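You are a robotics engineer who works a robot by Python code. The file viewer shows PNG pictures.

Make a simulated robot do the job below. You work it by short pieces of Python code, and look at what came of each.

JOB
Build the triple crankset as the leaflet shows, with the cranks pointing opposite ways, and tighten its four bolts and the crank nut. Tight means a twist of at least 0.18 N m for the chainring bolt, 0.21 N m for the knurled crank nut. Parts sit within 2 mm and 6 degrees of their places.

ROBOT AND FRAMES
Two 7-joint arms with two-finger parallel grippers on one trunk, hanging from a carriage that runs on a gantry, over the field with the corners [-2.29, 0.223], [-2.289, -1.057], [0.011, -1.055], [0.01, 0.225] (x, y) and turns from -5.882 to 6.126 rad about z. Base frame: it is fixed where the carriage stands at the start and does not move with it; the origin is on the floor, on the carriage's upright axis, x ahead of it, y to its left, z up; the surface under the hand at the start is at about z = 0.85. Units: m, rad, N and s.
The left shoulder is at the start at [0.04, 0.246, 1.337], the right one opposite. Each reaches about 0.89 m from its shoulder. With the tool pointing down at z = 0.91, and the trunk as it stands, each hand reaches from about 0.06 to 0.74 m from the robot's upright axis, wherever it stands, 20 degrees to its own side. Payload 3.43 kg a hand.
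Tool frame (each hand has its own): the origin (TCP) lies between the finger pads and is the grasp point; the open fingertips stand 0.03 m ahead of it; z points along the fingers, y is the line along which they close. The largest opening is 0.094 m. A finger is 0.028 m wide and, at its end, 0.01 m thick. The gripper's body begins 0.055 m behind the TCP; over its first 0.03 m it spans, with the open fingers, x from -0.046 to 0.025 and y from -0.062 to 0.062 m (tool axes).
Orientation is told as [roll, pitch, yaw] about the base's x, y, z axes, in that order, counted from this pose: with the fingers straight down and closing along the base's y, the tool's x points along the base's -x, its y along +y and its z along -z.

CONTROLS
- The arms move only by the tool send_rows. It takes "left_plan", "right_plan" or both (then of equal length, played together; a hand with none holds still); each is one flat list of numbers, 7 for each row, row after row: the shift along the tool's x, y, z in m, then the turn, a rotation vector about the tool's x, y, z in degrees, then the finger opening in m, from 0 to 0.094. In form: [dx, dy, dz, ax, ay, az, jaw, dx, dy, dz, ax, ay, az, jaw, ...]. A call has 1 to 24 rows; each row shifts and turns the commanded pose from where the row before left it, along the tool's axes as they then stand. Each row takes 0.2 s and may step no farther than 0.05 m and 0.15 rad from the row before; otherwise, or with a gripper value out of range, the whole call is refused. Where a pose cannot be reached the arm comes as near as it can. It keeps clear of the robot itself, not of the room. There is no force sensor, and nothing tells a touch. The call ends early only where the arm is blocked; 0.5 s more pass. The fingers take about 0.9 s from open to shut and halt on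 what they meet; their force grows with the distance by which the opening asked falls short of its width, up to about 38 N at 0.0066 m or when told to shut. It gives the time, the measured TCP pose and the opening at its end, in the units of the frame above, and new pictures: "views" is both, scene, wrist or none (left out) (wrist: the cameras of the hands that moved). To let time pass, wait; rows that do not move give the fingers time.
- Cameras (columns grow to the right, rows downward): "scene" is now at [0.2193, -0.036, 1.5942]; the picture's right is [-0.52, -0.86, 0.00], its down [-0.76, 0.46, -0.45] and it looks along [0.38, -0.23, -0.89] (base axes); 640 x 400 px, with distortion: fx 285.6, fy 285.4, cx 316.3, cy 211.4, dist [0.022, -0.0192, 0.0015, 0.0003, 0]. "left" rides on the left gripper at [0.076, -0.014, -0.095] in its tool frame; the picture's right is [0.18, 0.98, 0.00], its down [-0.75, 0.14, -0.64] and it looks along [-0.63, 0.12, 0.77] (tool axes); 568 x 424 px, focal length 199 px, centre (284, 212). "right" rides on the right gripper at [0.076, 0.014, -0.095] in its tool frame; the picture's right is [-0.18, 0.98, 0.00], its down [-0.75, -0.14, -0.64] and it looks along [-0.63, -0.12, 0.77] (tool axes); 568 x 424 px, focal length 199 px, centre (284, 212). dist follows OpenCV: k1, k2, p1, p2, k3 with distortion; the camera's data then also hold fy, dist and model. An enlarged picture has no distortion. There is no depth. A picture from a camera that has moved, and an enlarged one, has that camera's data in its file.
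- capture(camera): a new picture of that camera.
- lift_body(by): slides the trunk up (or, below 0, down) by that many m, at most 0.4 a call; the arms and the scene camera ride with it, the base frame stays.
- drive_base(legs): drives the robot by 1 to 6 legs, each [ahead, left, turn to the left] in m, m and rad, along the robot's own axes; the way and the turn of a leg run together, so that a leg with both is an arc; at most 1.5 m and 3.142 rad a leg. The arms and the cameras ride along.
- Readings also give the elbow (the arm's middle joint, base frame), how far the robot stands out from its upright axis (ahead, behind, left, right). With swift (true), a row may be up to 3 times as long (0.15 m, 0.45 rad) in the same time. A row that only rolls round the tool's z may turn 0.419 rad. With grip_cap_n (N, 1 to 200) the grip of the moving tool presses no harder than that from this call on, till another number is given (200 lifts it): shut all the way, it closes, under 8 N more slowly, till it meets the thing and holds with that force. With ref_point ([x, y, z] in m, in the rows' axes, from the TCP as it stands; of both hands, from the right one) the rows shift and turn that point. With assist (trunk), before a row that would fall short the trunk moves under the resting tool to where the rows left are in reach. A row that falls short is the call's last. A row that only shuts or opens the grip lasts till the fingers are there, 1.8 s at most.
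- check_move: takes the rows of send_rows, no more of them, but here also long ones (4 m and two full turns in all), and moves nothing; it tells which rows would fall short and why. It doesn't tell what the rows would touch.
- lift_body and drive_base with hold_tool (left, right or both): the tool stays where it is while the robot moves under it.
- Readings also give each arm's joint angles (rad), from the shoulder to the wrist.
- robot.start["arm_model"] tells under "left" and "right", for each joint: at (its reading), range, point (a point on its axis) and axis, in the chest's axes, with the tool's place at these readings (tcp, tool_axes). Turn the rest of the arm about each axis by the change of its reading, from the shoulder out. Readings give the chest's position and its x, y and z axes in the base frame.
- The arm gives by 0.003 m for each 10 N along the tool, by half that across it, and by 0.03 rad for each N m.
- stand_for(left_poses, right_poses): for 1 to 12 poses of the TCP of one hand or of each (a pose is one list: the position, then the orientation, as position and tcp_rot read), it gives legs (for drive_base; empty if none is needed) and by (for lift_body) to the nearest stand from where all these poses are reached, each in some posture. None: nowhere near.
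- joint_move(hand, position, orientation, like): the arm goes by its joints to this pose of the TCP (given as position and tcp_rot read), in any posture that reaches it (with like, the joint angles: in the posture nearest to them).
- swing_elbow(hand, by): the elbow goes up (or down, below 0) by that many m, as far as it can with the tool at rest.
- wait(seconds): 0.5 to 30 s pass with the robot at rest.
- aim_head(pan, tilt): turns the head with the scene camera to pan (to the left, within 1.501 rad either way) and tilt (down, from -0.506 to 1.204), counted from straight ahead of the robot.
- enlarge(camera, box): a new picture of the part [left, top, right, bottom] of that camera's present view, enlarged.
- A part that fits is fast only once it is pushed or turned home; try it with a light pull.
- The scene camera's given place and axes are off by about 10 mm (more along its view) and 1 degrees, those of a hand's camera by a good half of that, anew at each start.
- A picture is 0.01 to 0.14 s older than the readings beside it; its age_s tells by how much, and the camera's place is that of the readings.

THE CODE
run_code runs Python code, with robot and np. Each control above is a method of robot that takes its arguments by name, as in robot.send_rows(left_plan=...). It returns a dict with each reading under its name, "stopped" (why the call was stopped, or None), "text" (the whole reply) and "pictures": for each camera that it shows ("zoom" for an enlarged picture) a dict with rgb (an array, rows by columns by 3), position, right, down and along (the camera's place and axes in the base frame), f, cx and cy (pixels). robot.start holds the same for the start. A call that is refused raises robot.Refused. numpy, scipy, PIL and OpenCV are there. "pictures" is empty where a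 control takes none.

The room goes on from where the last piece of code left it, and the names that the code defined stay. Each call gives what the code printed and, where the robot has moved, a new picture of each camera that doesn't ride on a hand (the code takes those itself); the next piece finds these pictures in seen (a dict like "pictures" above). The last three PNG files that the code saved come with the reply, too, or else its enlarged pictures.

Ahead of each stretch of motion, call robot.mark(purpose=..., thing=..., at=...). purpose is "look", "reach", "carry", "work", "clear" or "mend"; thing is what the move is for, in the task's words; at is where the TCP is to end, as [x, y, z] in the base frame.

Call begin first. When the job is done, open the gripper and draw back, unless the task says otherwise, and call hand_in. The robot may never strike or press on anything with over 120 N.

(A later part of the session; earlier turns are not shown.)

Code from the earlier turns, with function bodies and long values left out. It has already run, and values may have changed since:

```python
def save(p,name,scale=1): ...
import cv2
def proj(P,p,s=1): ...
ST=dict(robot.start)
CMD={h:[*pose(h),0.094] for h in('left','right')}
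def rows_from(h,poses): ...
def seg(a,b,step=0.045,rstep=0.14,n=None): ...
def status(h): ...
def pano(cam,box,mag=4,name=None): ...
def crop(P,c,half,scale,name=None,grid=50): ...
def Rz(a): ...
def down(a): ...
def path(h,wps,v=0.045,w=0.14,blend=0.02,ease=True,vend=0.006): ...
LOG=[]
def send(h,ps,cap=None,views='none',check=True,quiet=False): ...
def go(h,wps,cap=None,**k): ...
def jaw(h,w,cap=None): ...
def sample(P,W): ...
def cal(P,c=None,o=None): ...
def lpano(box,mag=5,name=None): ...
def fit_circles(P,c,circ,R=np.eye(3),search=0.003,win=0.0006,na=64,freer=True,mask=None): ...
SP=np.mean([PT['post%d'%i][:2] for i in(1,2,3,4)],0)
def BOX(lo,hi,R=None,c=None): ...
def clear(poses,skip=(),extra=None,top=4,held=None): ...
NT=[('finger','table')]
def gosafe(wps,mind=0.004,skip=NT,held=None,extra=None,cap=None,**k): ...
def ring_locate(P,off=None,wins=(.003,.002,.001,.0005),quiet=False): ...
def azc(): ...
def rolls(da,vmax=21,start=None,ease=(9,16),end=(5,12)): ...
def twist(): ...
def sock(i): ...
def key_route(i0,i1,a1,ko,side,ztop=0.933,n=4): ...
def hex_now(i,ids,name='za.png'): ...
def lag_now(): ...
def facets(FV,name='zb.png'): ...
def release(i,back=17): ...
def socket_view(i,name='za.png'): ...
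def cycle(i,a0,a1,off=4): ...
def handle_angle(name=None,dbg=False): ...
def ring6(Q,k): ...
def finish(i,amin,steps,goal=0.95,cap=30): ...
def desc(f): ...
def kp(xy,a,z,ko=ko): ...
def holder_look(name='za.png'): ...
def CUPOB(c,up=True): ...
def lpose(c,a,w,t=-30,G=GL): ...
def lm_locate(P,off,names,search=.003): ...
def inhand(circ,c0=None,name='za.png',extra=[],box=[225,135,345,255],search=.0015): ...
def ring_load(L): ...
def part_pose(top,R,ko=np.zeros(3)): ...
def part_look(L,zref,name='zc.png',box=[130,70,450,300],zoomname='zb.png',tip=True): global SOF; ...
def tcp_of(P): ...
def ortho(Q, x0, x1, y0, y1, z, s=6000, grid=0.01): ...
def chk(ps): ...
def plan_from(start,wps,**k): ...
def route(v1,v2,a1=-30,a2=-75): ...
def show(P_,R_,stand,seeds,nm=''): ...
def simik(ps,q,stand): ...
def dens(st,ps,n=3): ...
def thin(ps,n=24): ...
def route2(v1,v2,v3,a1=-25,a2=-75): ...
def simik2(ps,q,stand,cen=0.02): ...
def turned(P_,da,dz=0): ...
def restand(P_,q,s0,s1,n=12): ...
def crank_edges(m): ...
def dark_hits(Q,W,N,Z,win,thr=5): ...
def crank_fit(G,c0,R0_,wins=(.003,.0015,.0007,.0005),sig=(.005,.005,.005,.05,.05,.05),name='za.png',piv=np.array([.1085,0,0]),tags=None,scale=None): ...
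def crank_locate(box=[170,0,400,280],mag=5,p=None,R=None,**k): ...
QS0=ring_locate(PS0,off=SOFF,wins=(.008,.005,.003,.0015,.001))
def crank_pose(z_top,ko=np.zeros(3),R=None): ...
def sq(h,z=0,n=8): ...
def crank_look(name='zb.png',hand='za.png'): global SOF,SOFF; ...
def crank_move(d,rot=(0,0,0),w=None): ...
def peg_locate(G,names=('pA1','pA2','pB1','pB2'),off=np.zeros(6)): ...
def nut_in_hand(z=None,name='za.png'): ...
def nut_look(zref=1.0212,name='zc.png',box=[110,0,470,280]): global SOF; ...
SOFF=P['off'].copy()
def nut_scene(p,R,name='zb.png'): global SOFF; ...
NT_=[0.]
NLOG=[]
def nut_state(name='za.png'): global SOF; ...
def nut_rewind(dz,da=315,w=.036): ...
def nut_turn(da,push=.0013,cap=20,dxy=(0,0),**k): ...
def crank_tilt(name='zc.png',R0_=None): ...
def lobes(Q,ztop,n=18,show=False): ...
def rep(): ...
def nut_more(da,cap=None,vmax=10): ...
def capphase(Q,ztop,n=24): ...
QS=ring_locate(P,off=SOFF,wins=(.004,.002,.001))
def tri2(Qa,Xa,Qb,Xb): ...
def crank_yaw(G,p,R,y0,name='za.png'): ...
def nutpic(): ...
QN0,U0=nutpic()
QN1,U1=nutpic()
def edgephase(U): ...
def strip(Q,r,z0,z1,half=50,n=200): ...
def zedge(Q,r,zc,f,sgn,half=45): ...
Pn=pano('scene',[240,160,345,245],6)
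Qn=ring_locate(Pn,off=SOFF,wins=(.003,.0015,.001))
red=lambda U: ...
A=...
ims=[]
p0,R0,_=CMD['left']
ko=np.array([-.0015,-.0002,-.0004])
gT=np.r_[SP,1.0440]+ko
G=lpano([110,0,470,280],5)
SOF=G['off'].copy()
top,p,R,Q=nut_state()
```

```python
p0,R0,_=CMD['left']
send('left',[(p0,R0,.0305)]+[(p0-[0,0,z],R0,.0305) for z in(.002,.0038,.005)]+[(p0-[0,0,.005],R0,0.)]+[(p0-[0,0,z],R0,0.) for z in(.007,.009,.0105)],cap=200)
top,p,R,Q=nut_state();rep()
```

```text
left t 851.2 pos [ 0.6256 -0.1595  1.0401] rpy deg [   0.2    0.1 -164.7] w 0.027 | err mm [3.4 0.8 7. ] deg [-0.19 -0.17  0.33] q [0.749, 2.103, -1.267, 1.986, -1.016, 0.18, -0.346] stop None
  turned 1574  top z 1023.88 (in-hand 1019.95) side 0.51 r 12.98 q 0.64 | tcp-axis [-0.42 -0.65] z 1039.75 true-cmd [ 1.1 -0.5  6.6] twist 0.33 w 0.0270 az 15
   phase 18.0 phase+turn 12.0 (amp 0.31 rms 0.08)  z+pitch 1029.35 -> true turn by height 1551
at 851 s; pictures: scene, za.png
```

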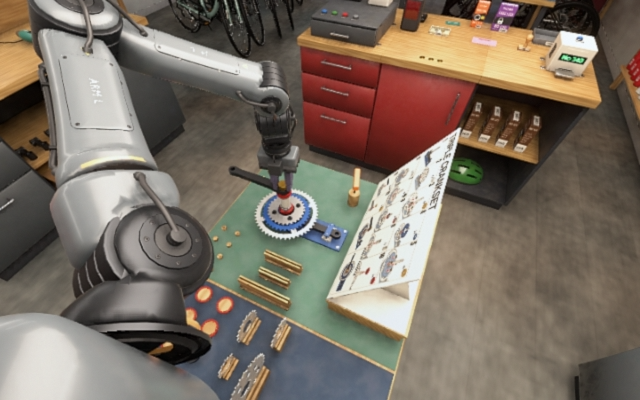

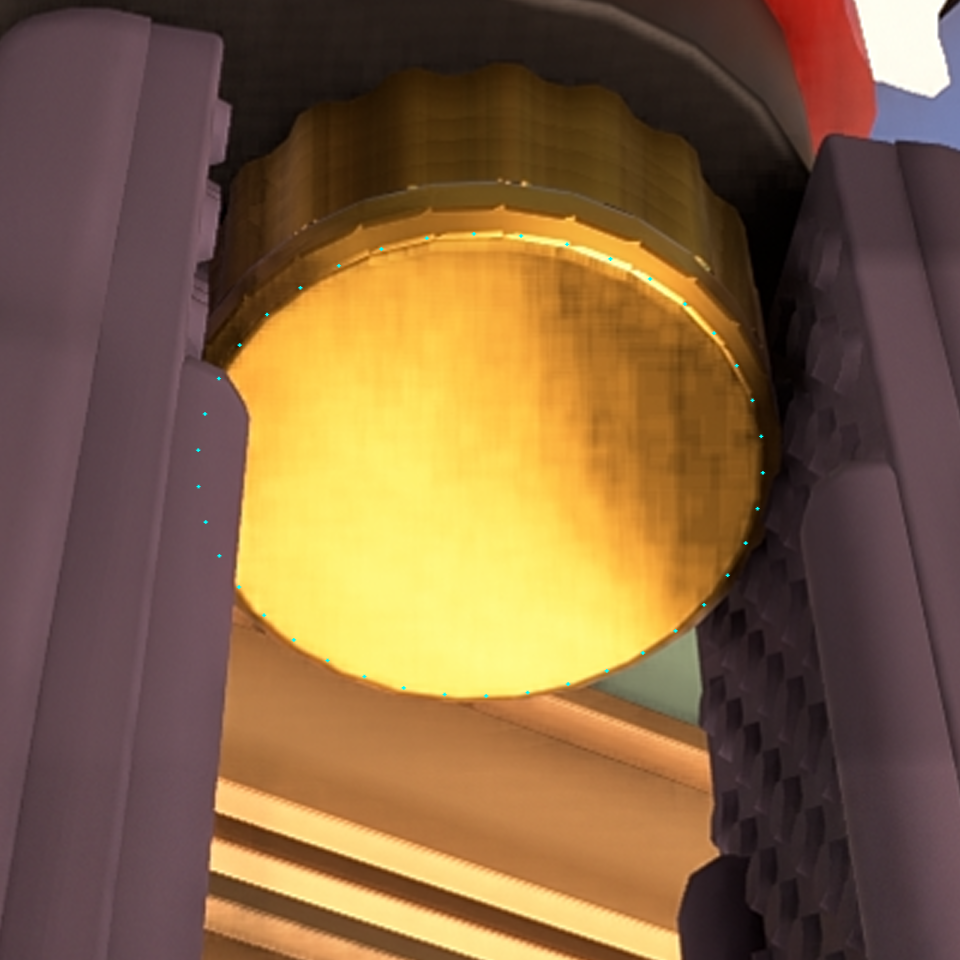

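```python
p0,R0,_=CMD['left']
send('left',[(p0-[0,0,z],Rz(-a)@R0,0.) for z,a in((.002,1),(.004,3),(.006,7),(.006,11),(.006,15))],quiet=True);NT_[0]+=15;status('left')
top,p,R,Q=nut_state();rep()
```

```text
left t 852.6 pos [ 0.6272 -0.1602  1.0395] rpy deg [   0.1   -0.1 -178.2] w 0.0267 | err mm [ 5.   0.1 12.4] deg [-0.06  0.11  1.75] q [0.735, 2.101, -1.26, 1.983, -1.012, 0.185, -0.579] stop None
  turned 1589  top z 1023.37 (in-hand 1019.79) side 0.74 r 12.77 q 0.50 | tcp-axis [ 0.78 -0.46] z 1039.59 true-cmd [ 2.3 -0.3 12.5] twist 1.75 w 0.0267 az 0
   phase 12.5 phase+turn 1.5 (amp 0.32 rms 0.06)  z+pitch 1028.89 -> true turn by height 1700
at 853 s; pictures: scene, za.png
```

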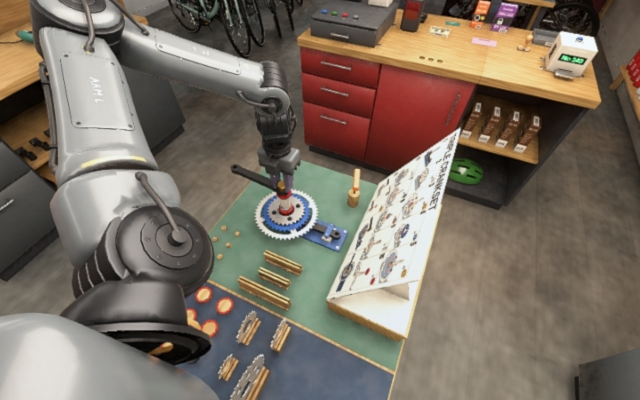

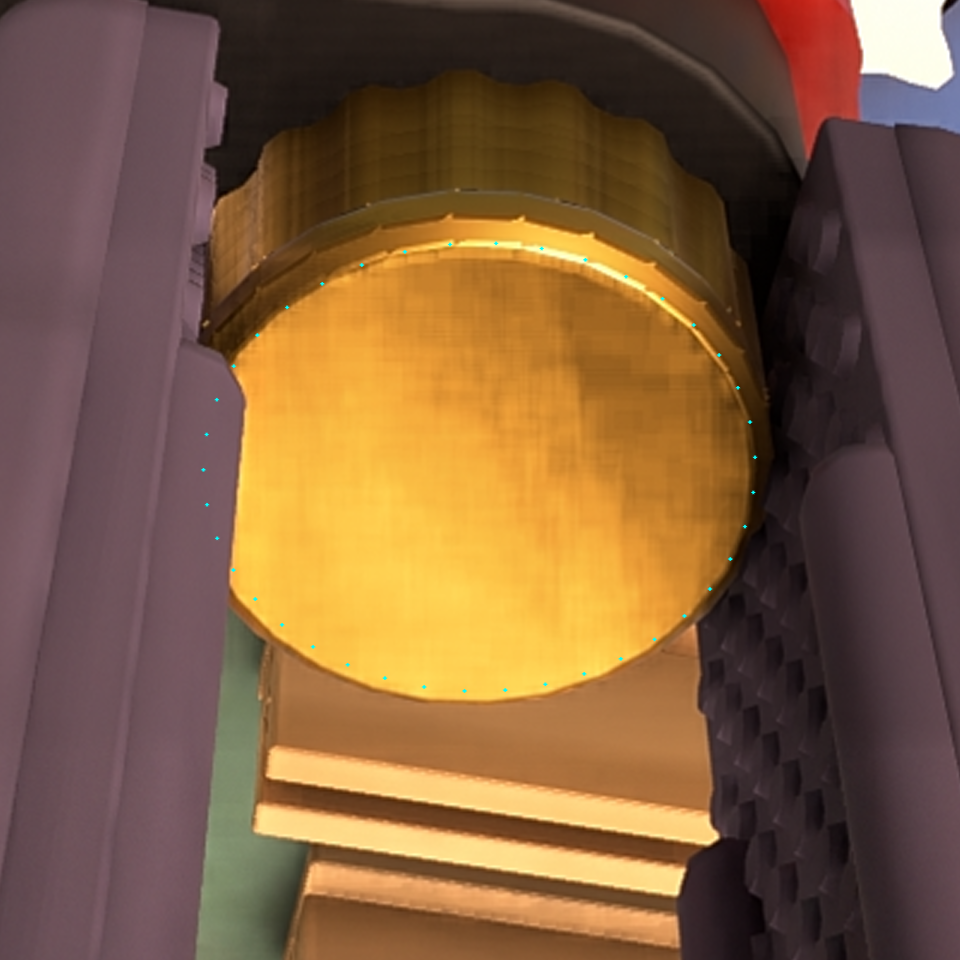

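```python
top,p,R,Q=nut_more(30,vmax=6);status('left')
```

```text
turned 1619  top z 1021.54 (in-hand 1019.65) side 0.01 r 12.80 q 0.23 | tcp-axis [ 1.41 -0.97] z 1039.45 true-cmd [ 2.9 -0.8 12.4] twist 2.01 w 0.0269 az -30
   phase 1.2 phase+turn 0.2 (amp 0.28 rms 0.13)  z+pitch 1027.16 -> true turn by height 2228
left t 854.0 pos [ 0.6264 -0.1607  1.0401] rpy deg [ -0.1  -0.1 152. ] w 0.0269 | err mm [ 4.2 -0.4 13. ] deg [0.08 0.02 2.01] q [0.653, 2.114, -1.225, 1.986, -0.958, 0.204, -1.08] stop None
at 854 s; pictures: scene, za.png
```

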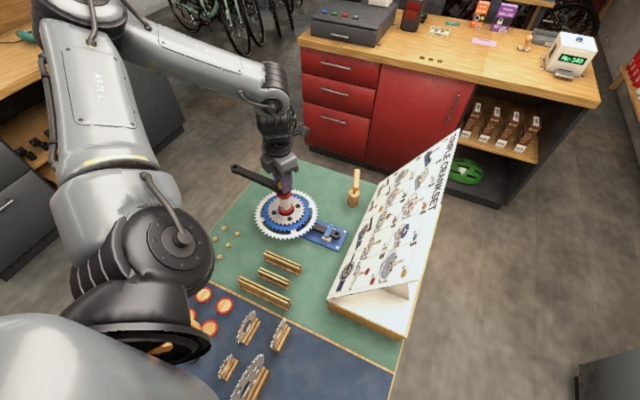

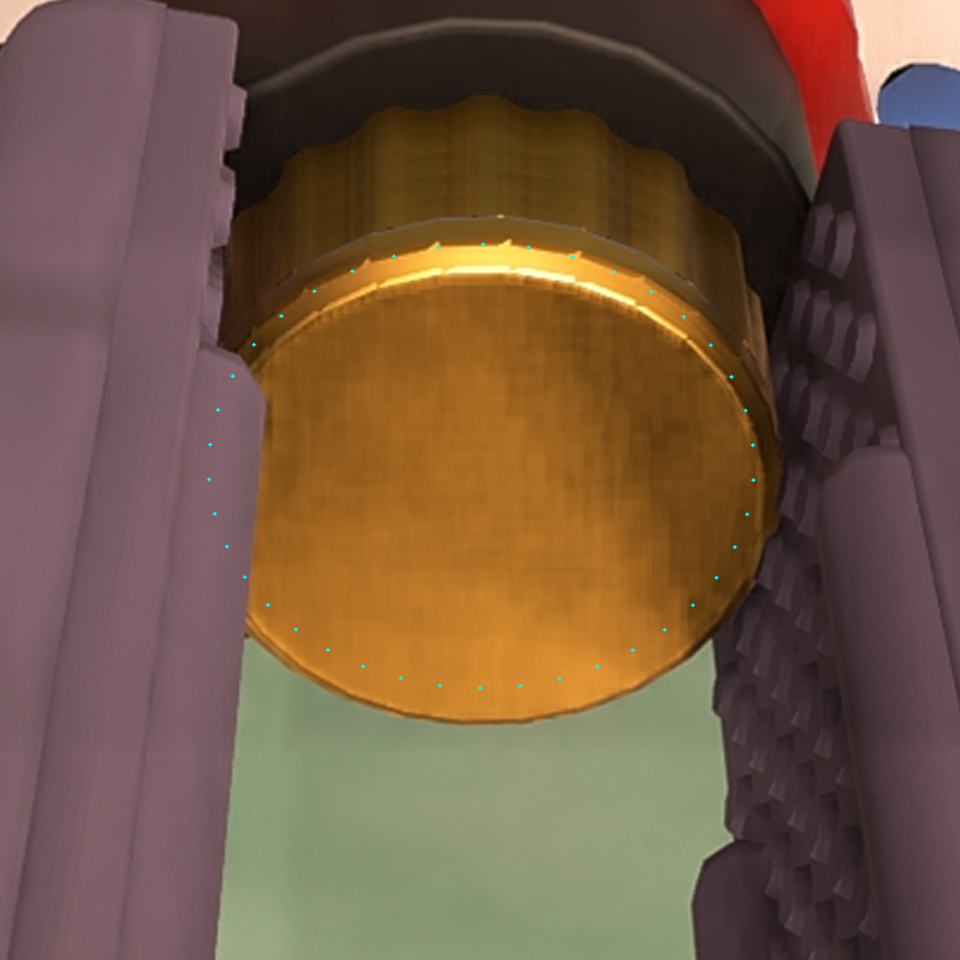

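```python
CH=np.array([0,0,.0157])
top,p,R,Q=nut_state();rep()
for nt,z,az,Q_ in NLOG[-8:]: print(int(nt),round(az),np.round(lobes(Q_,1.0239),2))
```

```text
turned 1619  top z 1023.74 (in-hand 1023.75) side 0.09 r 13.02 q 0.80 | tcp-axis [ 1.39 -0.96] z 1039.45 true-cmd [ 2.9 -0.8 12.4] twist 2.01 w 0.0269 az -30
   phase 1.2 phase+turn 0.2 (amp 0.32 rms 0.07)  z+pitch 1029.36 -> true turn by height 1593
1544 -99 [18.77  0.32  0.06 13.93]
1574 -129 [17.2   0.33  0.05 13.81]
1574 -129 [17.02  0.33  0.06 13.91]
1574 15 [18.44  0.26  0.18 14.1 ]
1574 15 [17.97  0.31  0.09 14.14]
1589 0 [12.51  0.3   0.1  14.27]
1619 -30 [ 1.23  0.31  0.09 14.19]
1619 -30 [ 1.24  0.31  0.09 14.18]
at 854 s; pictures: za.png
```

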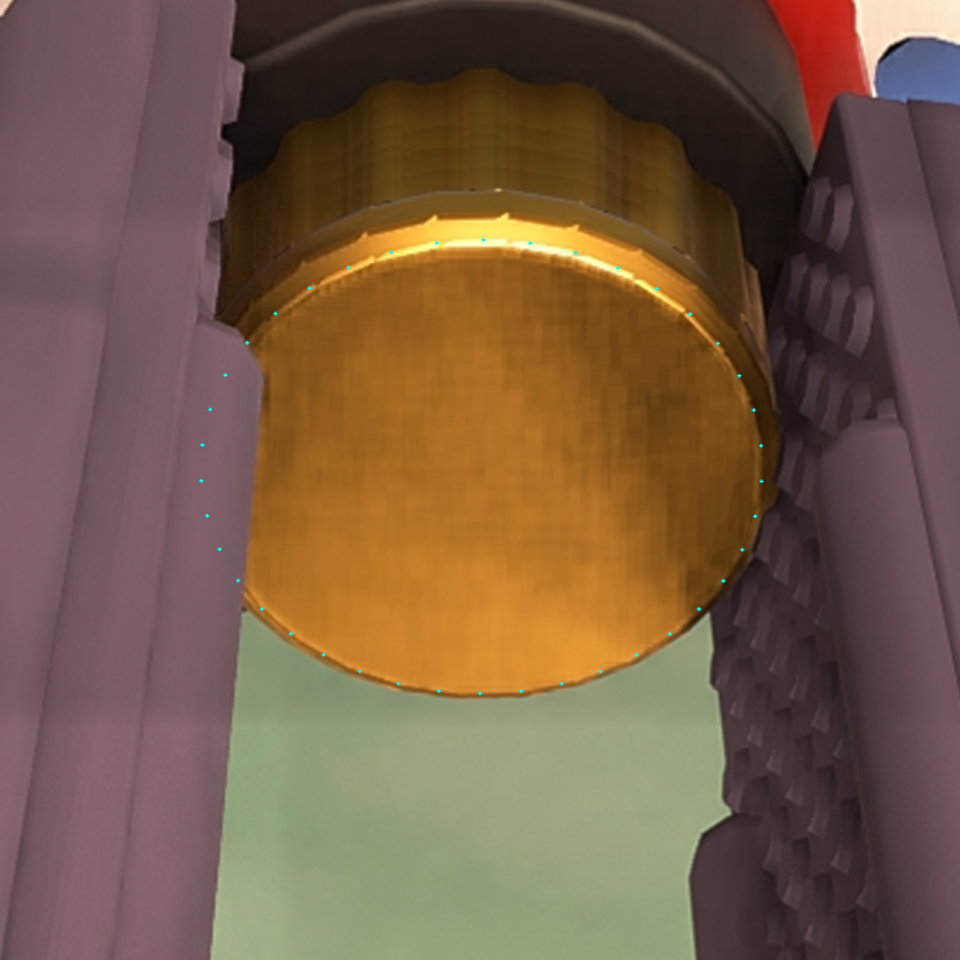

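```python
def lob_now(name='za.png',z=1.0238):
    global SOF
    G=lpano([110,0,470,280],5);p,R=ring_locate(G,off=SOF,wins=(.004,.002,.001,.0005),quiet=True);SOF=G['off'].copy()
    Z=lpano([215,95,365,235],6);Z['off']=SOF.copy();Q=cal(Z);L=lobes(Q,z);crop(Q,proj(Q,np.r_[SP,z-.003]),200,2.4,name)
    print('  az %.0f phase %.1f (amp %.2f rms %.2f r %.2f) | tcp-axis'%(azc(),*L),((p[:2]-SP)*1000).round(2),'z %.2f'%(p[2]*1000),'true-cmd',((p-CMD['left'][0])*1000).round(1),'twist %.2f w %.4f'%(twist(),ST['left_width']));NLOG.append((NT_[0],z,azc(),Q));return L[0],p,R
p0,R0,_=CMD['left'];pu=p0+[0,0,.0125]
send('left',[(p0+[0,0,z],R0,0.) for z in(.003,.007,.0105,.0125)]+[(pu,R0,.036)],quiet=True)
up=np.r_[pu[:2],1.0238+.03+.003-.0007]
go('left',[(np.r_[pu[:2],up[2]-.002],Rz(25)@R0,.036),(up,Rz(45)@R0,.036)],blend=.003,w=.148)
jaw('left',.016)
ph,p,R=lob_now()
```

```text
left t 857.6 pos [ 0.6242 -0.1593  1.0575] rpy deg [   0.2    0.2 -165. ] w 0.0356 | err mm [2.  1.  1.4] deg [-0.12 -0.21  0.05] q [0.754, 2.131, -1.222, 1.998, -1.059, 0.208, -0.349] stop None
left t 858.3 pos [ 0.6242 -0.1594  1.0575] rpy deg [   0.2    0.1 -165. ] w 0.0158 | err mm [2.  0.9 1.4] deg [-0.15 -0.1   0.05] q [0.754, 2.131, -1.222, 1.998, -1.059, 0.208, -0.349] stop None
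  az 15 phase 0.3 (amp 0.33 rms 0.05 r 13.89) | tcp-axis [-0.97 -1.14] z 1057.55 true-cmd [ 0.5 -0.9  1.4] twist 0.05 w 0.0158
at 858 s; pictures: scene, za.png
```

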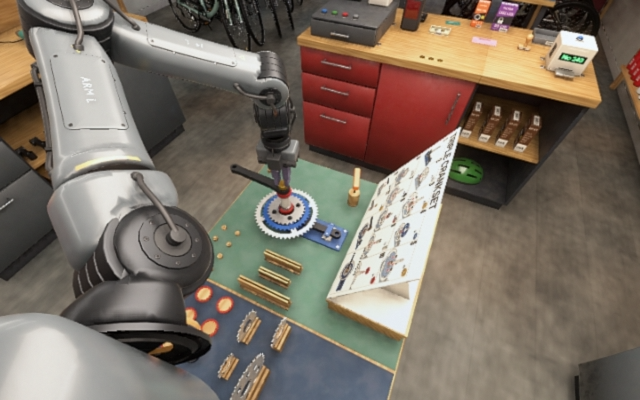

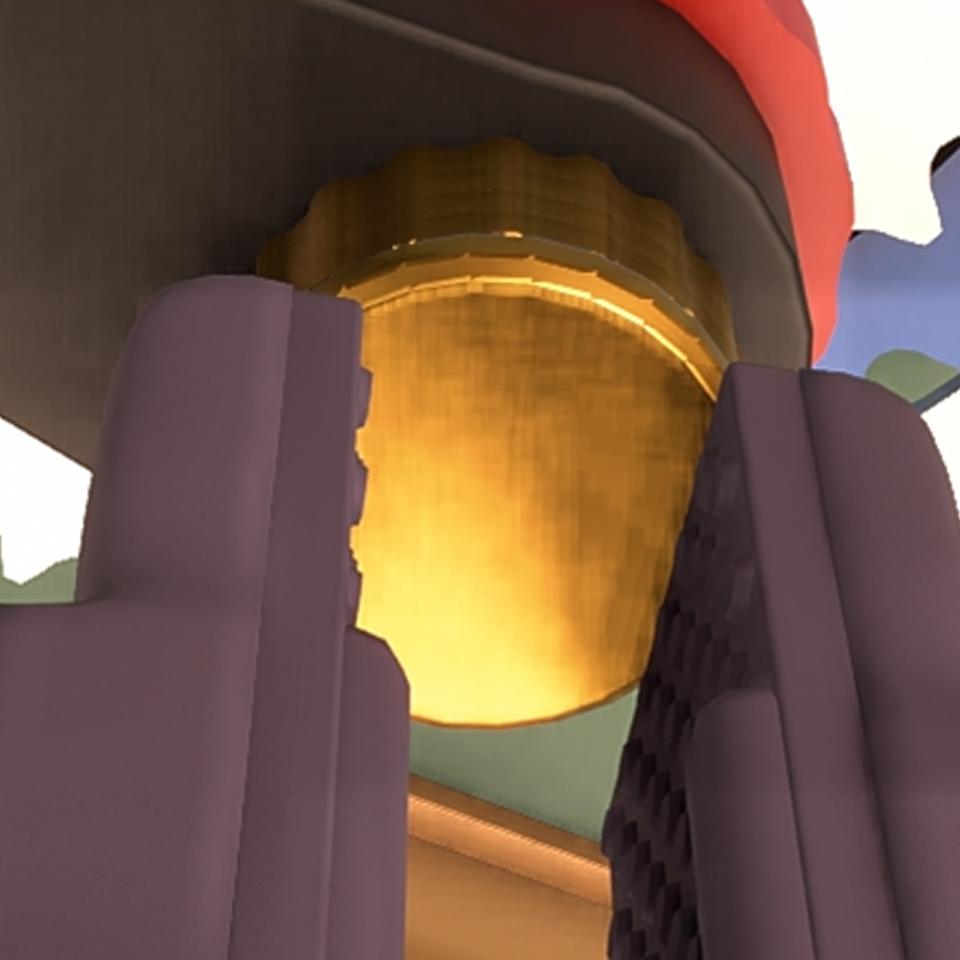

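```python
import inspect
status('left')
ph,p,R=lob_now('za.png')
G=lpano([110,0,470,280],5);p,R=ring_locate(G,off=SOF,quiet=True)
y=crank_yaw(G,p,R,-2.0,name='zb.png')
```

```text
left t 858.3 pos [ 0.6242 -0.1594  1.0575] rpy deg [   0.2    0.1 -165. ] w 0.0158 | err mm [2.  0.9 1.4] deg [-0.15 -0.1   0.05] q [0.754, 2.131, -1.222, 1.998, -1.059, 0.208, -0.349] stop None
  az 15 phase 0.3 (amp 0.33 rms 0.05 r 13.88) | tcp-axis [-0.98 -1.14] z 1057.55 true-cmd [ 0.5 -0.9  1.4] twist 0.05 w 0.0158
  crank hole in tool mm [ 1.12 -0.71 47.66] change mm [-0.18 -0.13 -1.11] deg [ 0.   -0.01 -0.65] edges 106/110 [33 69  0  0  4  0]
crank hole [ 0.13 -0.18] top z 1.0099 deg [ 0.01  0.   -2.65]
at 858 s; pictures: za.png, zb.png
```

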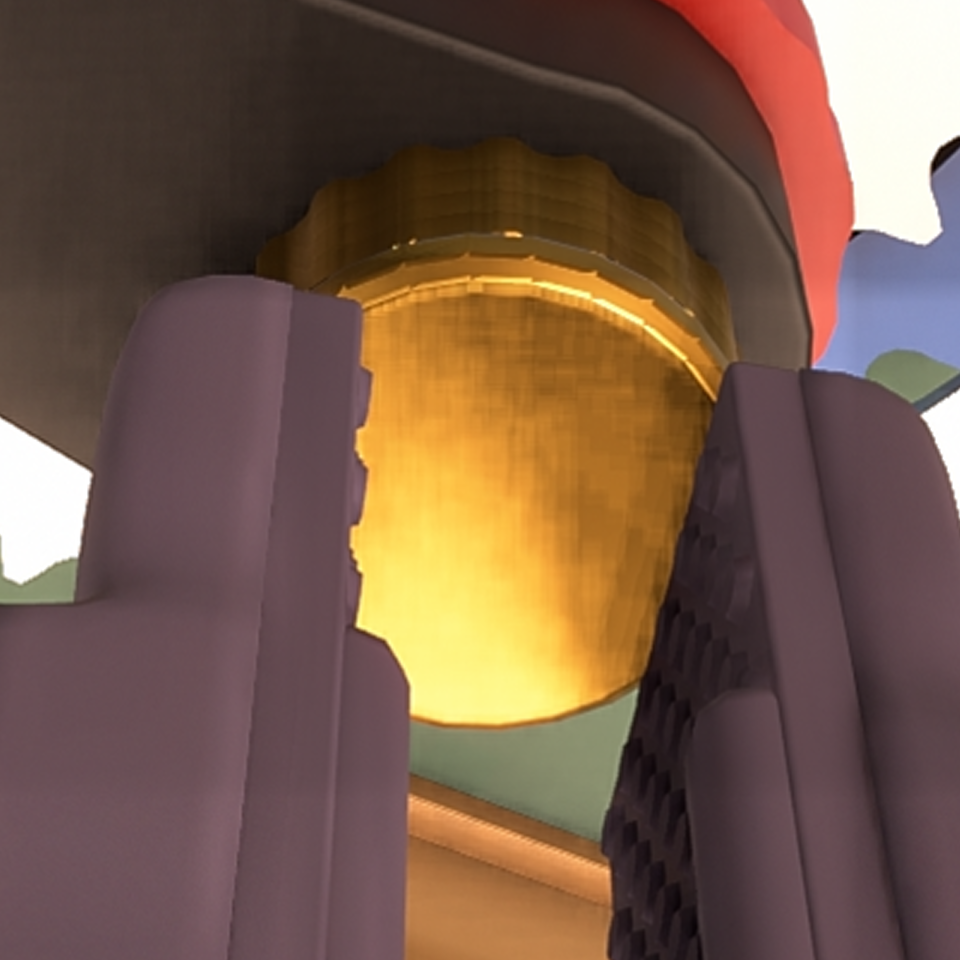

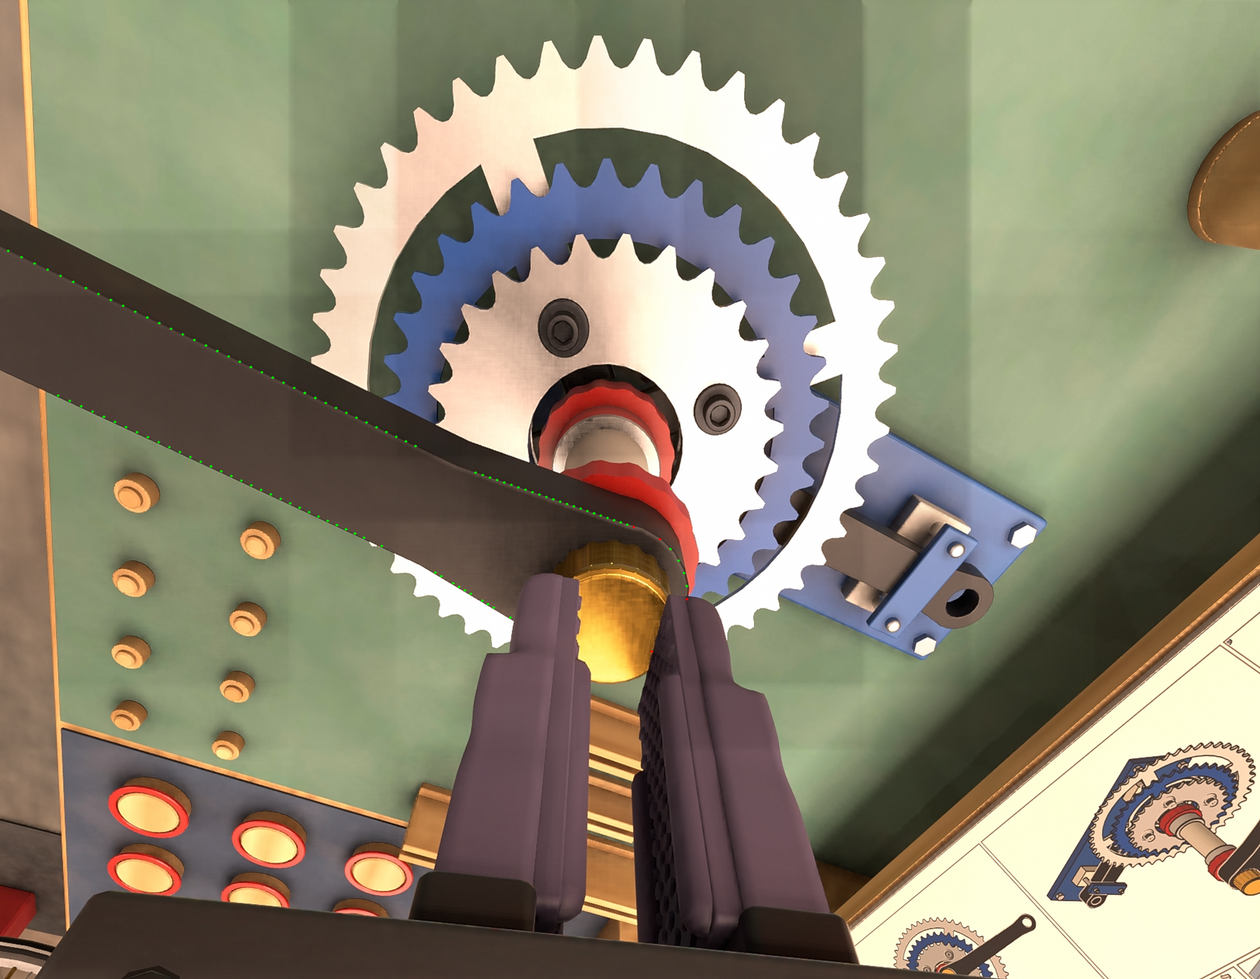

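```python
robot.mark(purpose='mend',thing='knurled crank nut',at=[float(SP[0]),float(SP[1]),1.053])
p0,R0,w0=CMD['left']
ps=[(p0+np.array([.0005,.0008,-dz]),R0,w0) for dz in (.002,.004,.007,.011,.015,.018)]
send('left',ps)
ph,p,R=lob_now('za.png')
```

```text
left t 859.7 pos [ 0.6249 -0.159   1.0534] rpy deg [   0.1    0.  -165. ] w 0.0158 | err mm [ 2.2  0.5 15.3] deg [-0.11 -0.03  0.05] q [0.75, 2.122, -1.237, 1.991, -1.045, 0.204, -0.351] stop None
  az 15 phase 18.9 (amp 0.32 rms 0.34 r 13.81) | tcp-axis [0.33 0.15] z 1052.95 true-cmd [ 1.3 -0.4 14.8] twist 0.05 w 0.0158
at 860 s; pictures: scene, za.png
```

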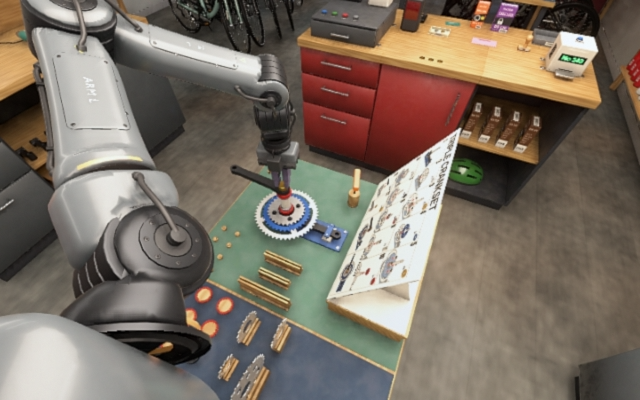

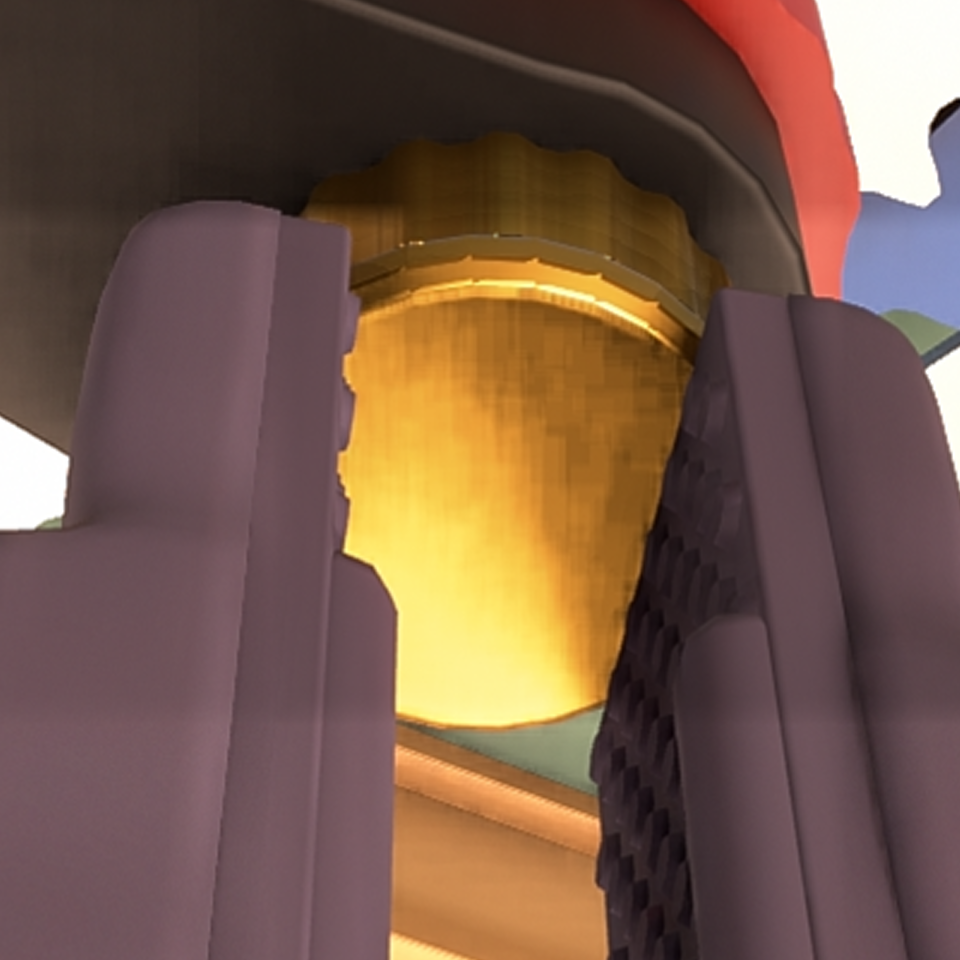

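```python
def lobes2(Q,ztop=1.0238,n=18,half=33):
    d=Q['position'][:2]-SP;a0=np.arctan2(d[1],d[0]);th=a0+np.radians(np.arange(-half,half+.1,.5));U=np.stack([np.cos(th),np.sin(th),0*th],1)
    t=np.linspace(.0125,.0158,67);W=np.r_[SP,ztop-.0128]+t[None,:,None]*U[:,None];f=lambda X:(lambda s:s[...,0]-s[...,2])(sample(Q,X))
    v=f(W-.00013*U[:,None])-f(W+.00013*U[:,None]);k=np.clip(v.argmax(1),1,65);i=np.arange(len(th));y0,y1,y2=v[i,k-1],v[i,k],v[i,k+1];r=t[k]+.5*(y0-y2)/(y0-2*y1+y2-1e-9)*(t[1]-t[0])
    A=np.c_[np.ones_like(th),np.cos(th-a0),np.sin(th-a0),np.cos(n*th),np.sin(n*th)];x=np.linalg.lstsq(A,r,rcond=None)[0]
    return np.round([(np.degrees(np.arctan2(x[4],x[3]))/n)%(360/n),np.hypot(x[3],x[4])*1000,np.std(r-A@x)*1000,(x[0]+x[1])*1000],2)
print('before',lobes2(NLOG[-2][3]),lobes2(NLOG[-1][3]))
send('left',rolls(-12,vmax=5,ease=(3,),end=(3,)))
ph,p,R=lob_now('za.png');print(lobes2(NLOG[-1][3]))
```

```text
before [ 0.21  0.34  0.04 13.88] [ 0.15  0.33  0.05 13.92]
left t 860.8 pos [ 0.6268 -0.159   1.0533] rpy deg [   0.    -0.1 -176. ] w 0.0158 | err mm [ 4.1  0.5 15.2] deg [-0.01  0.11  0.99] q [0.719, 2.126, -1.22, 1.99, -1.03, 0.213, -0.539] stop None
  az 3 phase 0.0 (amp 0.45 rms 0.32 r 13.85) | tcp-axis [1.65 0.16] z 1053.15 true-cmd [ 2.6 -0.4 15.1] twist 0.99 w 0.0158
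[19.63  0.34  0.05 13.98]
at 861 s; pictures: scene, za.png
```

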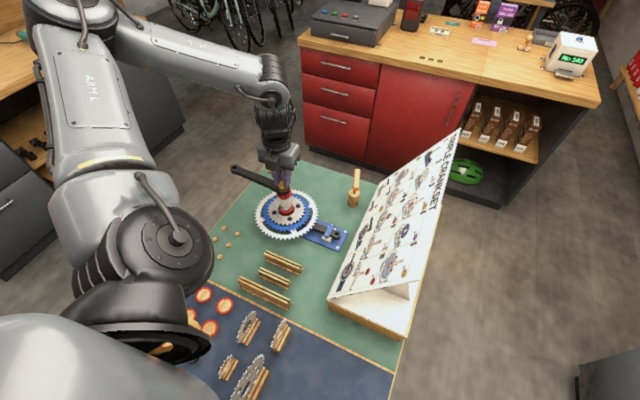

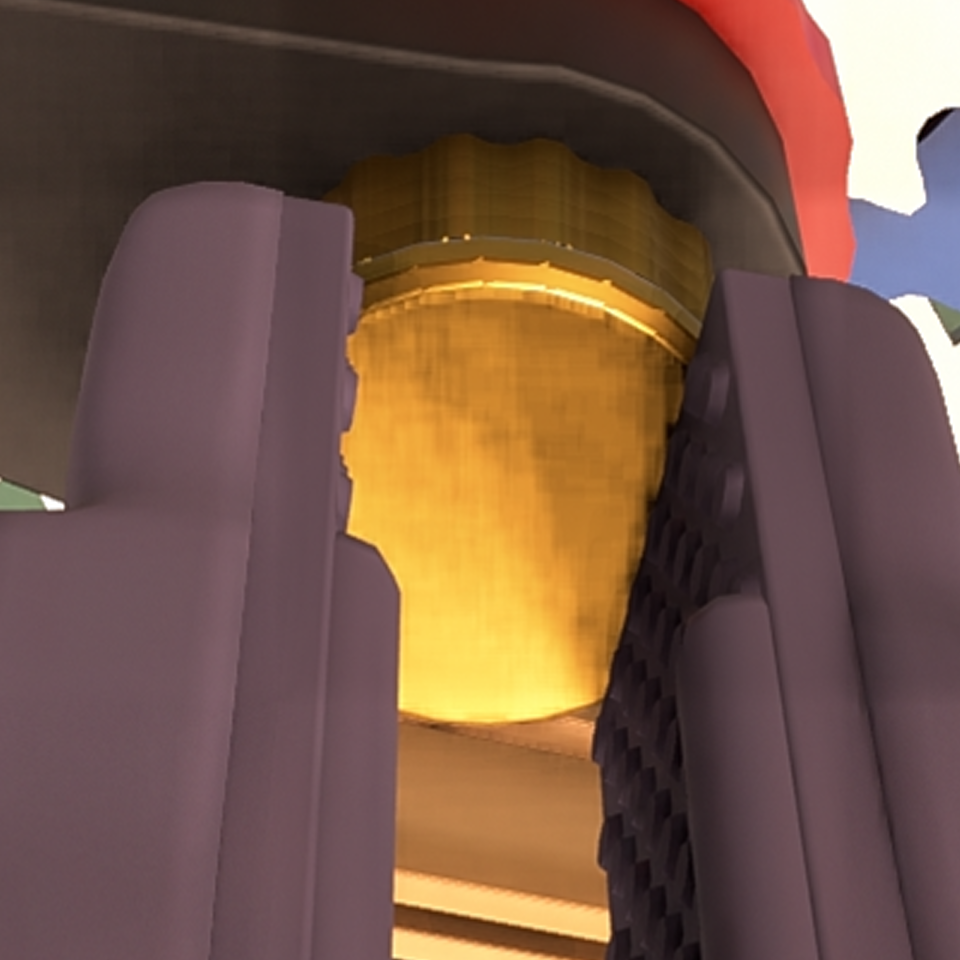

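```python
for nt,z,az,Q in NLOG[-26:]:
    try:
        p,Rr=Q['tcp']
        ya=np.degrees(np.arctan2(Rr[1,0],Rr[0,0]))
        print('NT %.0f z %.2f az %.1f twist %.2f tcpz %.2f w %.4f'%(nt,z*1000,az,(ya-az+180)%360-180,p[2]*1000,Q['w']),lobes2(Q,1.0238 if z<1.0245 else z))
    except Exception as e: print('err',e)
print(LOG[-1][:1500])
```

```text
NT 0 z 1029.15 az -175.0 twist -0.07 tcpz 1048.60 w 0.0271 [ 6.8   0.32  0.06 14.14]
NT 315 z 1028.18 az -130.0 twist 0.13 tcpz 1047.10 w 0.0271 [12.42  0.32  0.06 14.08]
NT 315 z 1028.16 az -175.0 twist 0.33 tcpz 1047.20 w 0.0362 [12.4   0.33  0.07 14.15]
NT 630 z 1027.05 az -130.0 twist -0.10 tcpz 1044.80 w 0.0273 [17.37  0.33  0.06 14.07]
NT 630 z 1027.08 az -175.0 twist 0.44 tcpz 1045.70 w 0.0365 [18.03  0.32  0.06 14.15]
NT 945 z 1025.97 az -130.0 twist 0.02 tcpz 1045.10 w 0.0274 [ 2.95  0.32  0.06 14.06]
NT 945 z 1026.06 az -175.0 twist 0.16 tcpz 1046.10 w 0.0362 [ 2.69  0.32  0.06 14.12]
NT 1260 z 1025.01 az -130.0 twist 0.02 tcpz 1046.30 w 0.0273 [ 8.15  0.33  0.05 14.03]
NT 1260 z 1024.92 az -175.0 twist 0.33 tcpz 1046.10 w 0.0361 [ 8.82  0.32  0.06 14.12]
NT 1420 z 1024.33 az 25.0 twist 0.47 tcpz 1045.40 w 0.0272 [12.2   0.33  0.03 13.82]
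NT 1450 z 1023.87 az -5.0 twist 0.44 tcpz 1045.30 w 0.0271 [12.49  0.33  0.06 14.15]
NT 1462 z 1023.98 az -17.0 twist 0.58 tcpz 1044.80 w 0.0268 [ 1.56  0.33  0.04 14.01]
NT 1487 z 1024.00 az -42.0 twist 0.71 tcpz 1044.70 w 0.0268 [17.99  0.32  0.04 14.02]
NT 1512 z 1024.08 az -67.0 twist 0.67 tcpz 1044.70 w 0.0268 [13.84  0.33  0.04 13.94]
NT 1544 z 1024.18 az -99.0 twist 0.76 tcpz 1044.40 w 0.0271 [18.79  0.34  0.04 13.89]
NT 1574 z 1024.27 az -129.0 twist 0.68 tcpz 1044.30 w 0.0270 [17.25  0.33  0.03 13.76]
NT 1574 z 1024.08 az -129.0 twist 0.22 tcpz 1044.30 w 0.0418 [17.06  0.34  0.04 13.86]
NT 1574 z 1023.94 az 15.0 twist 0.33 tcpz 1043.90 w 0.0363 [18.11  0.33  0.04 14.  ]
NT 1574 z 1023.88 az 15.0 twist 0.33 tcpz 1040.10 w 0.0270 [17.85  0.33  0.05 14.09]
NT 1589 z 1023.37 az 0.0 twist 1.75 tcpz 1039.50 w 0.0267 [12.35  0.31  0.07 14.21]
NT 1619 z 1021.54 az -30.0 twist 2.01 tcpz 1040.10 w 0.0269 [ 1.2   0.32  0.06 14.13]
NT 1619 z 1023.74 az -30.0 twist 2.01 tcpz 1040.10 w 0.0269 [ 1.22  0.32  0.05 14.12]
NT 1619 z 1023.80 az 15.0 twist 0.05 tcpz 1057.50 w 0.0158 [ 0.22  0.33  0.04 13.89]
NT 1619 z 1023.80 az 15.0 twist 0.05 tcpz 1057.50 w 0.0158 [ 0.21  0.34  0.04 13.88]
NT 1619 z 1023.80 az 15.0 twist 0.05 tcpz 1053.40 w 0.0158 [ 0.15  0.33  0.05 13.92]
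NT 1619 z 1023.80 az 3.0 twist 0.99 tcpz 1053.30 w 0.0158 [19.63  0.34  0.05 13.98]
time: 860.8
left_position: [0.6268, -0.159, 1.0533]
left_tcp_rot: [0.0, -0.002, -3.072]
left_width: 0.0158
left_joint angles: [0.719, 2.126, -1.22, 1.99, -1.03, 0.213, -0.539]
left_elbow: [0.4243, -0.0062, 1.4539]
right_position: [-0.0971, -0.7886, 1.2079]
right_tcp_rot: [0.001, 0.0, -0.959]
right_width: 0.094
right_joint angles: [-0.216, 1.981, 0.646, 2.506, -1.457, 0.555, 2.716]
right_elbow: [-0.3915, -0.759, 1.477]
left joints allow a turn about the tool's z of: [2.618, -3.665]
trunk travel left (down, up): [-0.646, 0.135]
robot x, y, heading: [0.004, -0.3601, -0.956]
stands out: [0.343, 0.127, 0.727, 0.625]
chest position: [0.0047, -0.3628, 1.3322]
chest axes: [[0.5737, -0.8191, 0.0004], [0.8191, 0.5737, 0.0016], [-0.0016, -0.0006, 1.0]]
head pan, tilt: [1.398, 0.922]
at 861 s; pictures: none, as the robot has not moved
```

```python
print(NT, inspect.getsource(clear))
gS=np.array([SP[0]-.0005,SP[1]+.128,1.0285])
p0,R0,w0=CMD['left']
un=[(p0+np.array([0,0,dz]),R0,w0) for dz in (.004,.010,.018,.028)]
keep=list(CMD['left']);CMD['left']=list(un[-1])
ps=path('left',[(un[-1][0]+np.array([.001,.02,.006]),down(-10),.024),(np.r_[gS[:2],1.068],down(-90.2),.052),(np.r_[gS[:2],1.052],down(-90.2),.052)],v=.03,w=.14,blend=.012)
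CMD['left']=keep
dense=[]
for a,b in zip([un[-1]]+ps,ps): dense+=seg(a,b,n=2)
print(len(ps),clear(dense,()))
print(robot.check_move(left_plan=rows_from('left',un+ps))['text'][:400])
```

```text
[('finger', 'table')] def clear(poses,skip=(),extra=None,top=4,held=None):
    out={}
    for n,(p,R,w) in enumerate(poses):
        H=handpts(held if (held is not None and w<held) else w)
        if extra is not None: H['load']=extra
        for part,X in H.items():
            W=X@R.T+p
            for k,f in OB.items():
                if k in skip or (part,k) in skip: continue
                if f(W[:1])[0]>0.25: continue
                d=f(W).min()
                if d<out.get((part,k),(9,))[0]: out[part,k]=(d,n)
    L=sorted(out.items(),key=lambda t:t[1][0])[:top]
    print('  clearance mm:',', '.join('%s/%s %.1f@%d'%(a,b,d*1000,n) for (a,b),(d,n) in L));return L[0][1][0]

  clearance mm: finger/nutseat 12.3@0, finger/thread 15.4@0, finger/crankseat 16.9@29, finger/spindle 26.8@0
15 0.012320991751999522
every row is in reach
at 861 s; pictures: scene
```

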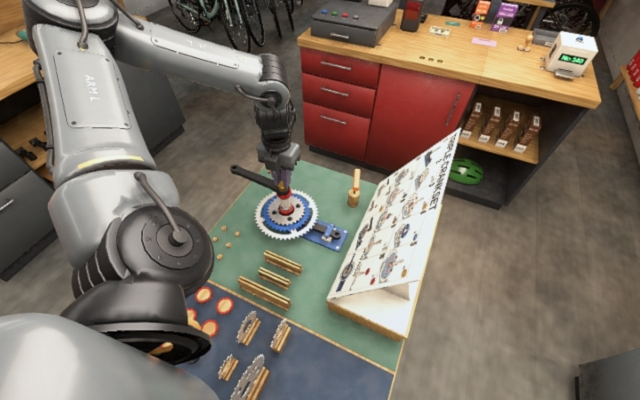

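```python
robot.mark(purpose='mend',thing='left crank',at=[float(x) for x in gS])
send('left',un+ps)
G=lpano([110,0,470,280],5)
save(G,'za.png')
```

```text
left t 865.3 pos [ 0.6246 -0.0315  1.0528] rpy deg [-0.1  0.3 90.1] w 0.0517 | err mm [1.4 0.6 0.8] deg [-0.29 -0.11  0.27] q [0.532, 2.29, -1.463, 1.845, -0.667, 0.4, -2.391] stop None
at 865 s; pictures: scene, za.png
```

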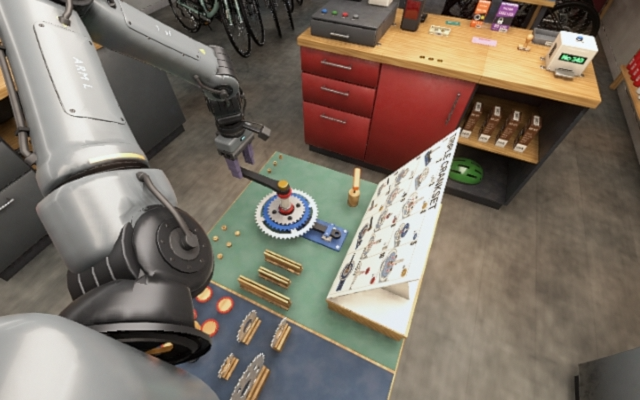

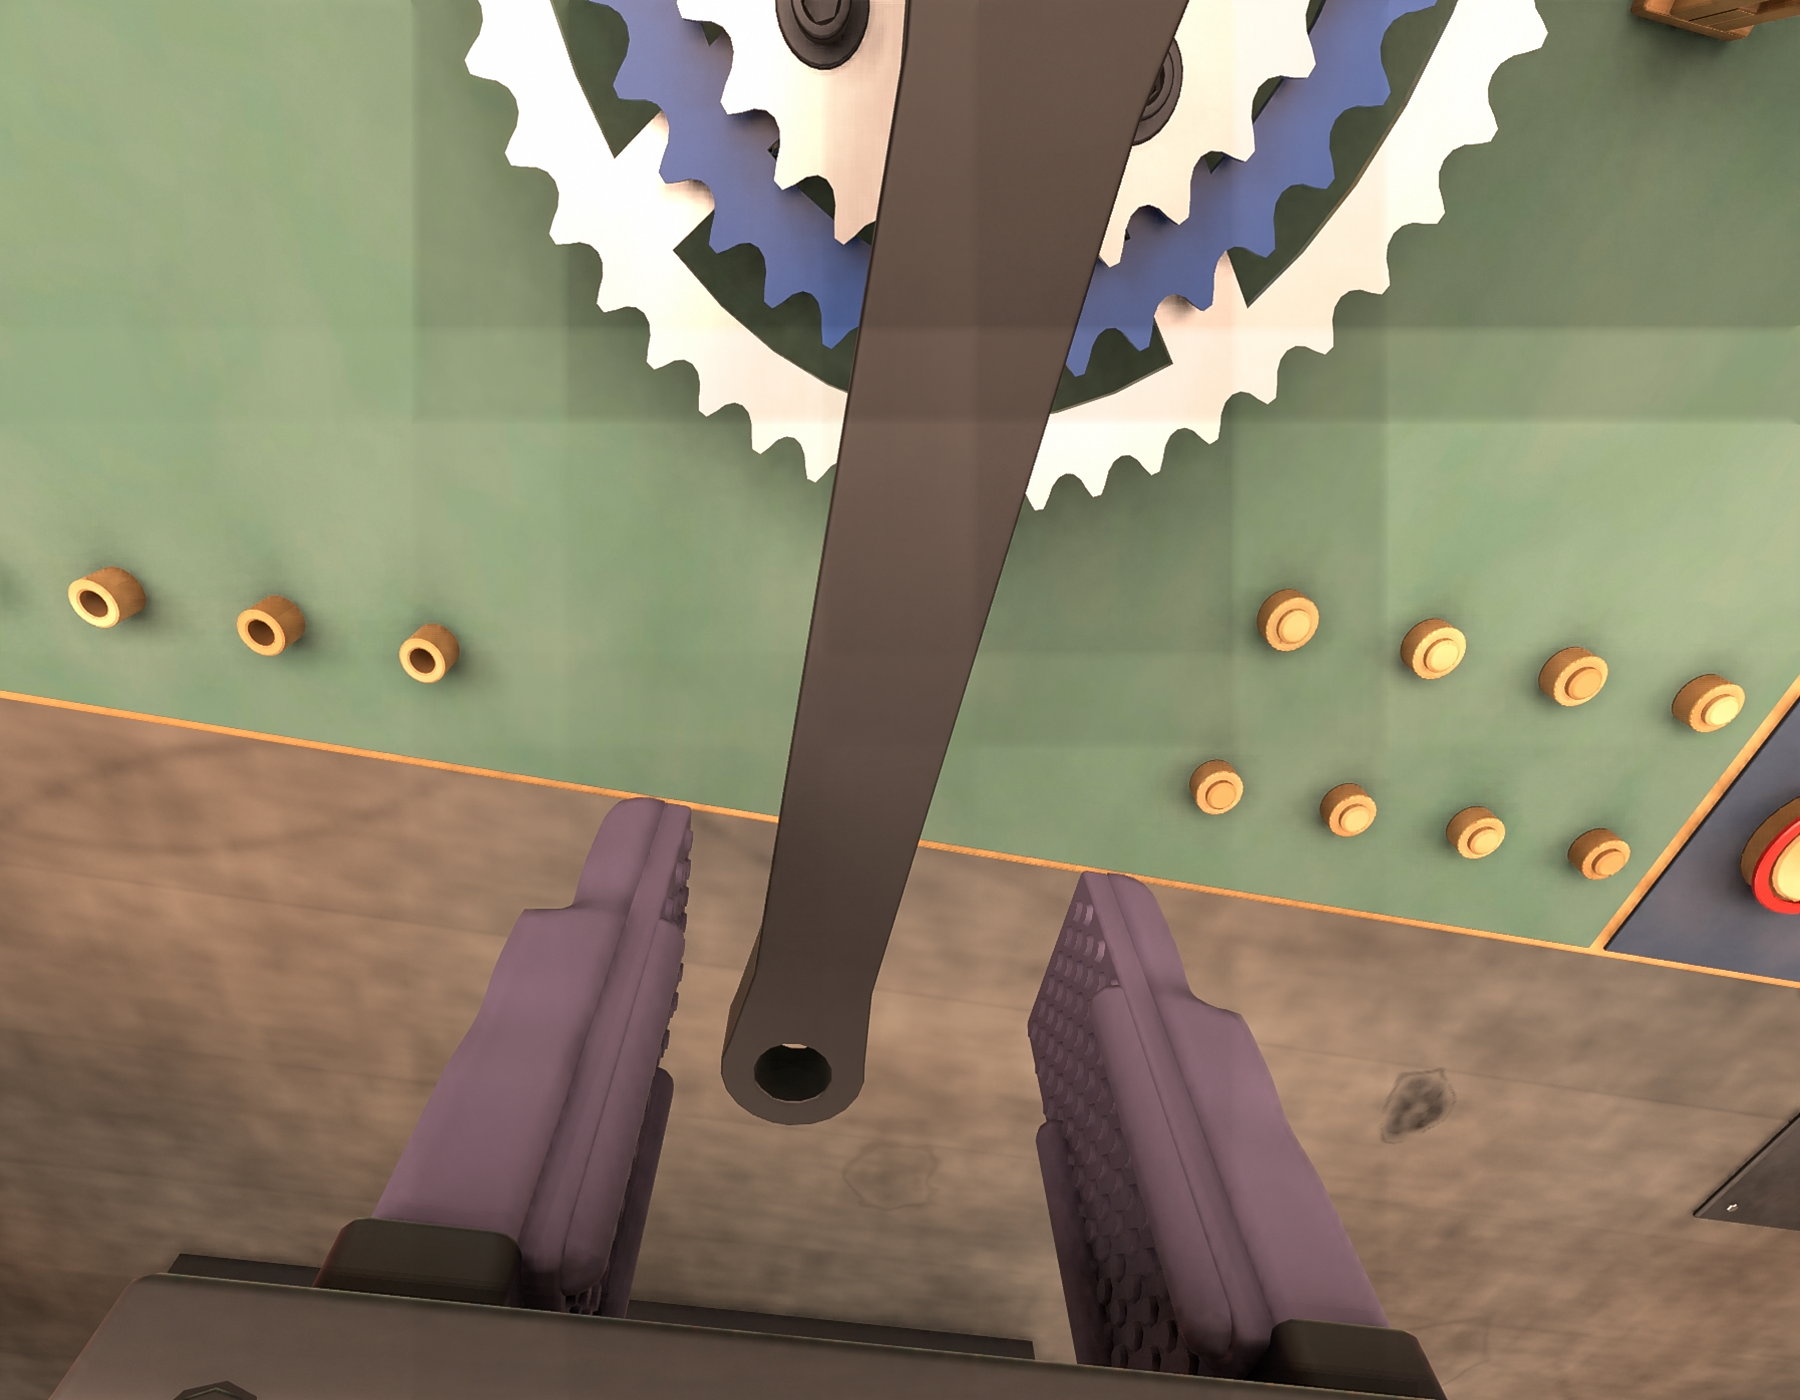

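```python
p,R=ring_locate(G,off=SOF,quiet=True);print('true-cmd',((p-CMD['left'][0])*1000).round(1));y=crank_yaw(G,p,R,-2.6,name='zb.png')
go('left',[(gS+np.array([.0004,0,0]),down(-90.2),.044)],v=.012)
jaw('left',0,cap=5)
G=lpano([110,0,470,280],5);p,R=ring_locate(G,off=SOF,quiet=True);print('true-cmd',((p-CMD['left'][0])*1000).round(1));y=crank_yaw(G,p,R,-.5,name='za.png')
```

```text
true-cmd [1.  0.6 0.6]
  crank hole in tool mm [127.29   0.47  43.18] change mm [ 0.92 -0.07 -0.52] deg [-0.02  0.66  0.07] edges 137/142 [ 4 99 15  1  0 18]
crank hole [0.11 0.92] top z 1.0105 deg [-0.66 -0.   -2.53]
left t 866.7 pos [ 0.6266 -0.0319  1.03  ] rpy deg [ 0.   0.3 90.1] w 0.0436 | err mm [3.  0.2 1.5] deg [-0.29  0.    0.27] q [0.536, 2.238, -1.501, 1.824, -0.634, 0.367, -2.386] stop None
left t 869.4 pos [ 0.6274 -0.0326  1.03  ] rpy deg [-0.4  0.3 89.9] w 0.0214 | err mm [ 3.8 -0.5  1.5] deg [-0.34 -0.4   0.1 ] q [0.538, 2.239, -1.503, 1.827, -0.63, 0.361, -2.386] stop None
true-cmd [2.4 0.5 0.3]
  crank hole in tool mm [127.73   1.92  19.18] change mm [ 0.67 -0.22 -0.3 ] deg [-0.01  0.62 -0.67] edges 101/118 [ 2 81 10  0  0  8]
crank hole [0.23 0.66] top z 1.0107 deg [-0.62 -0.01 -1.17]
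at 869 s; pictures: scene, zb.png, za.png
```

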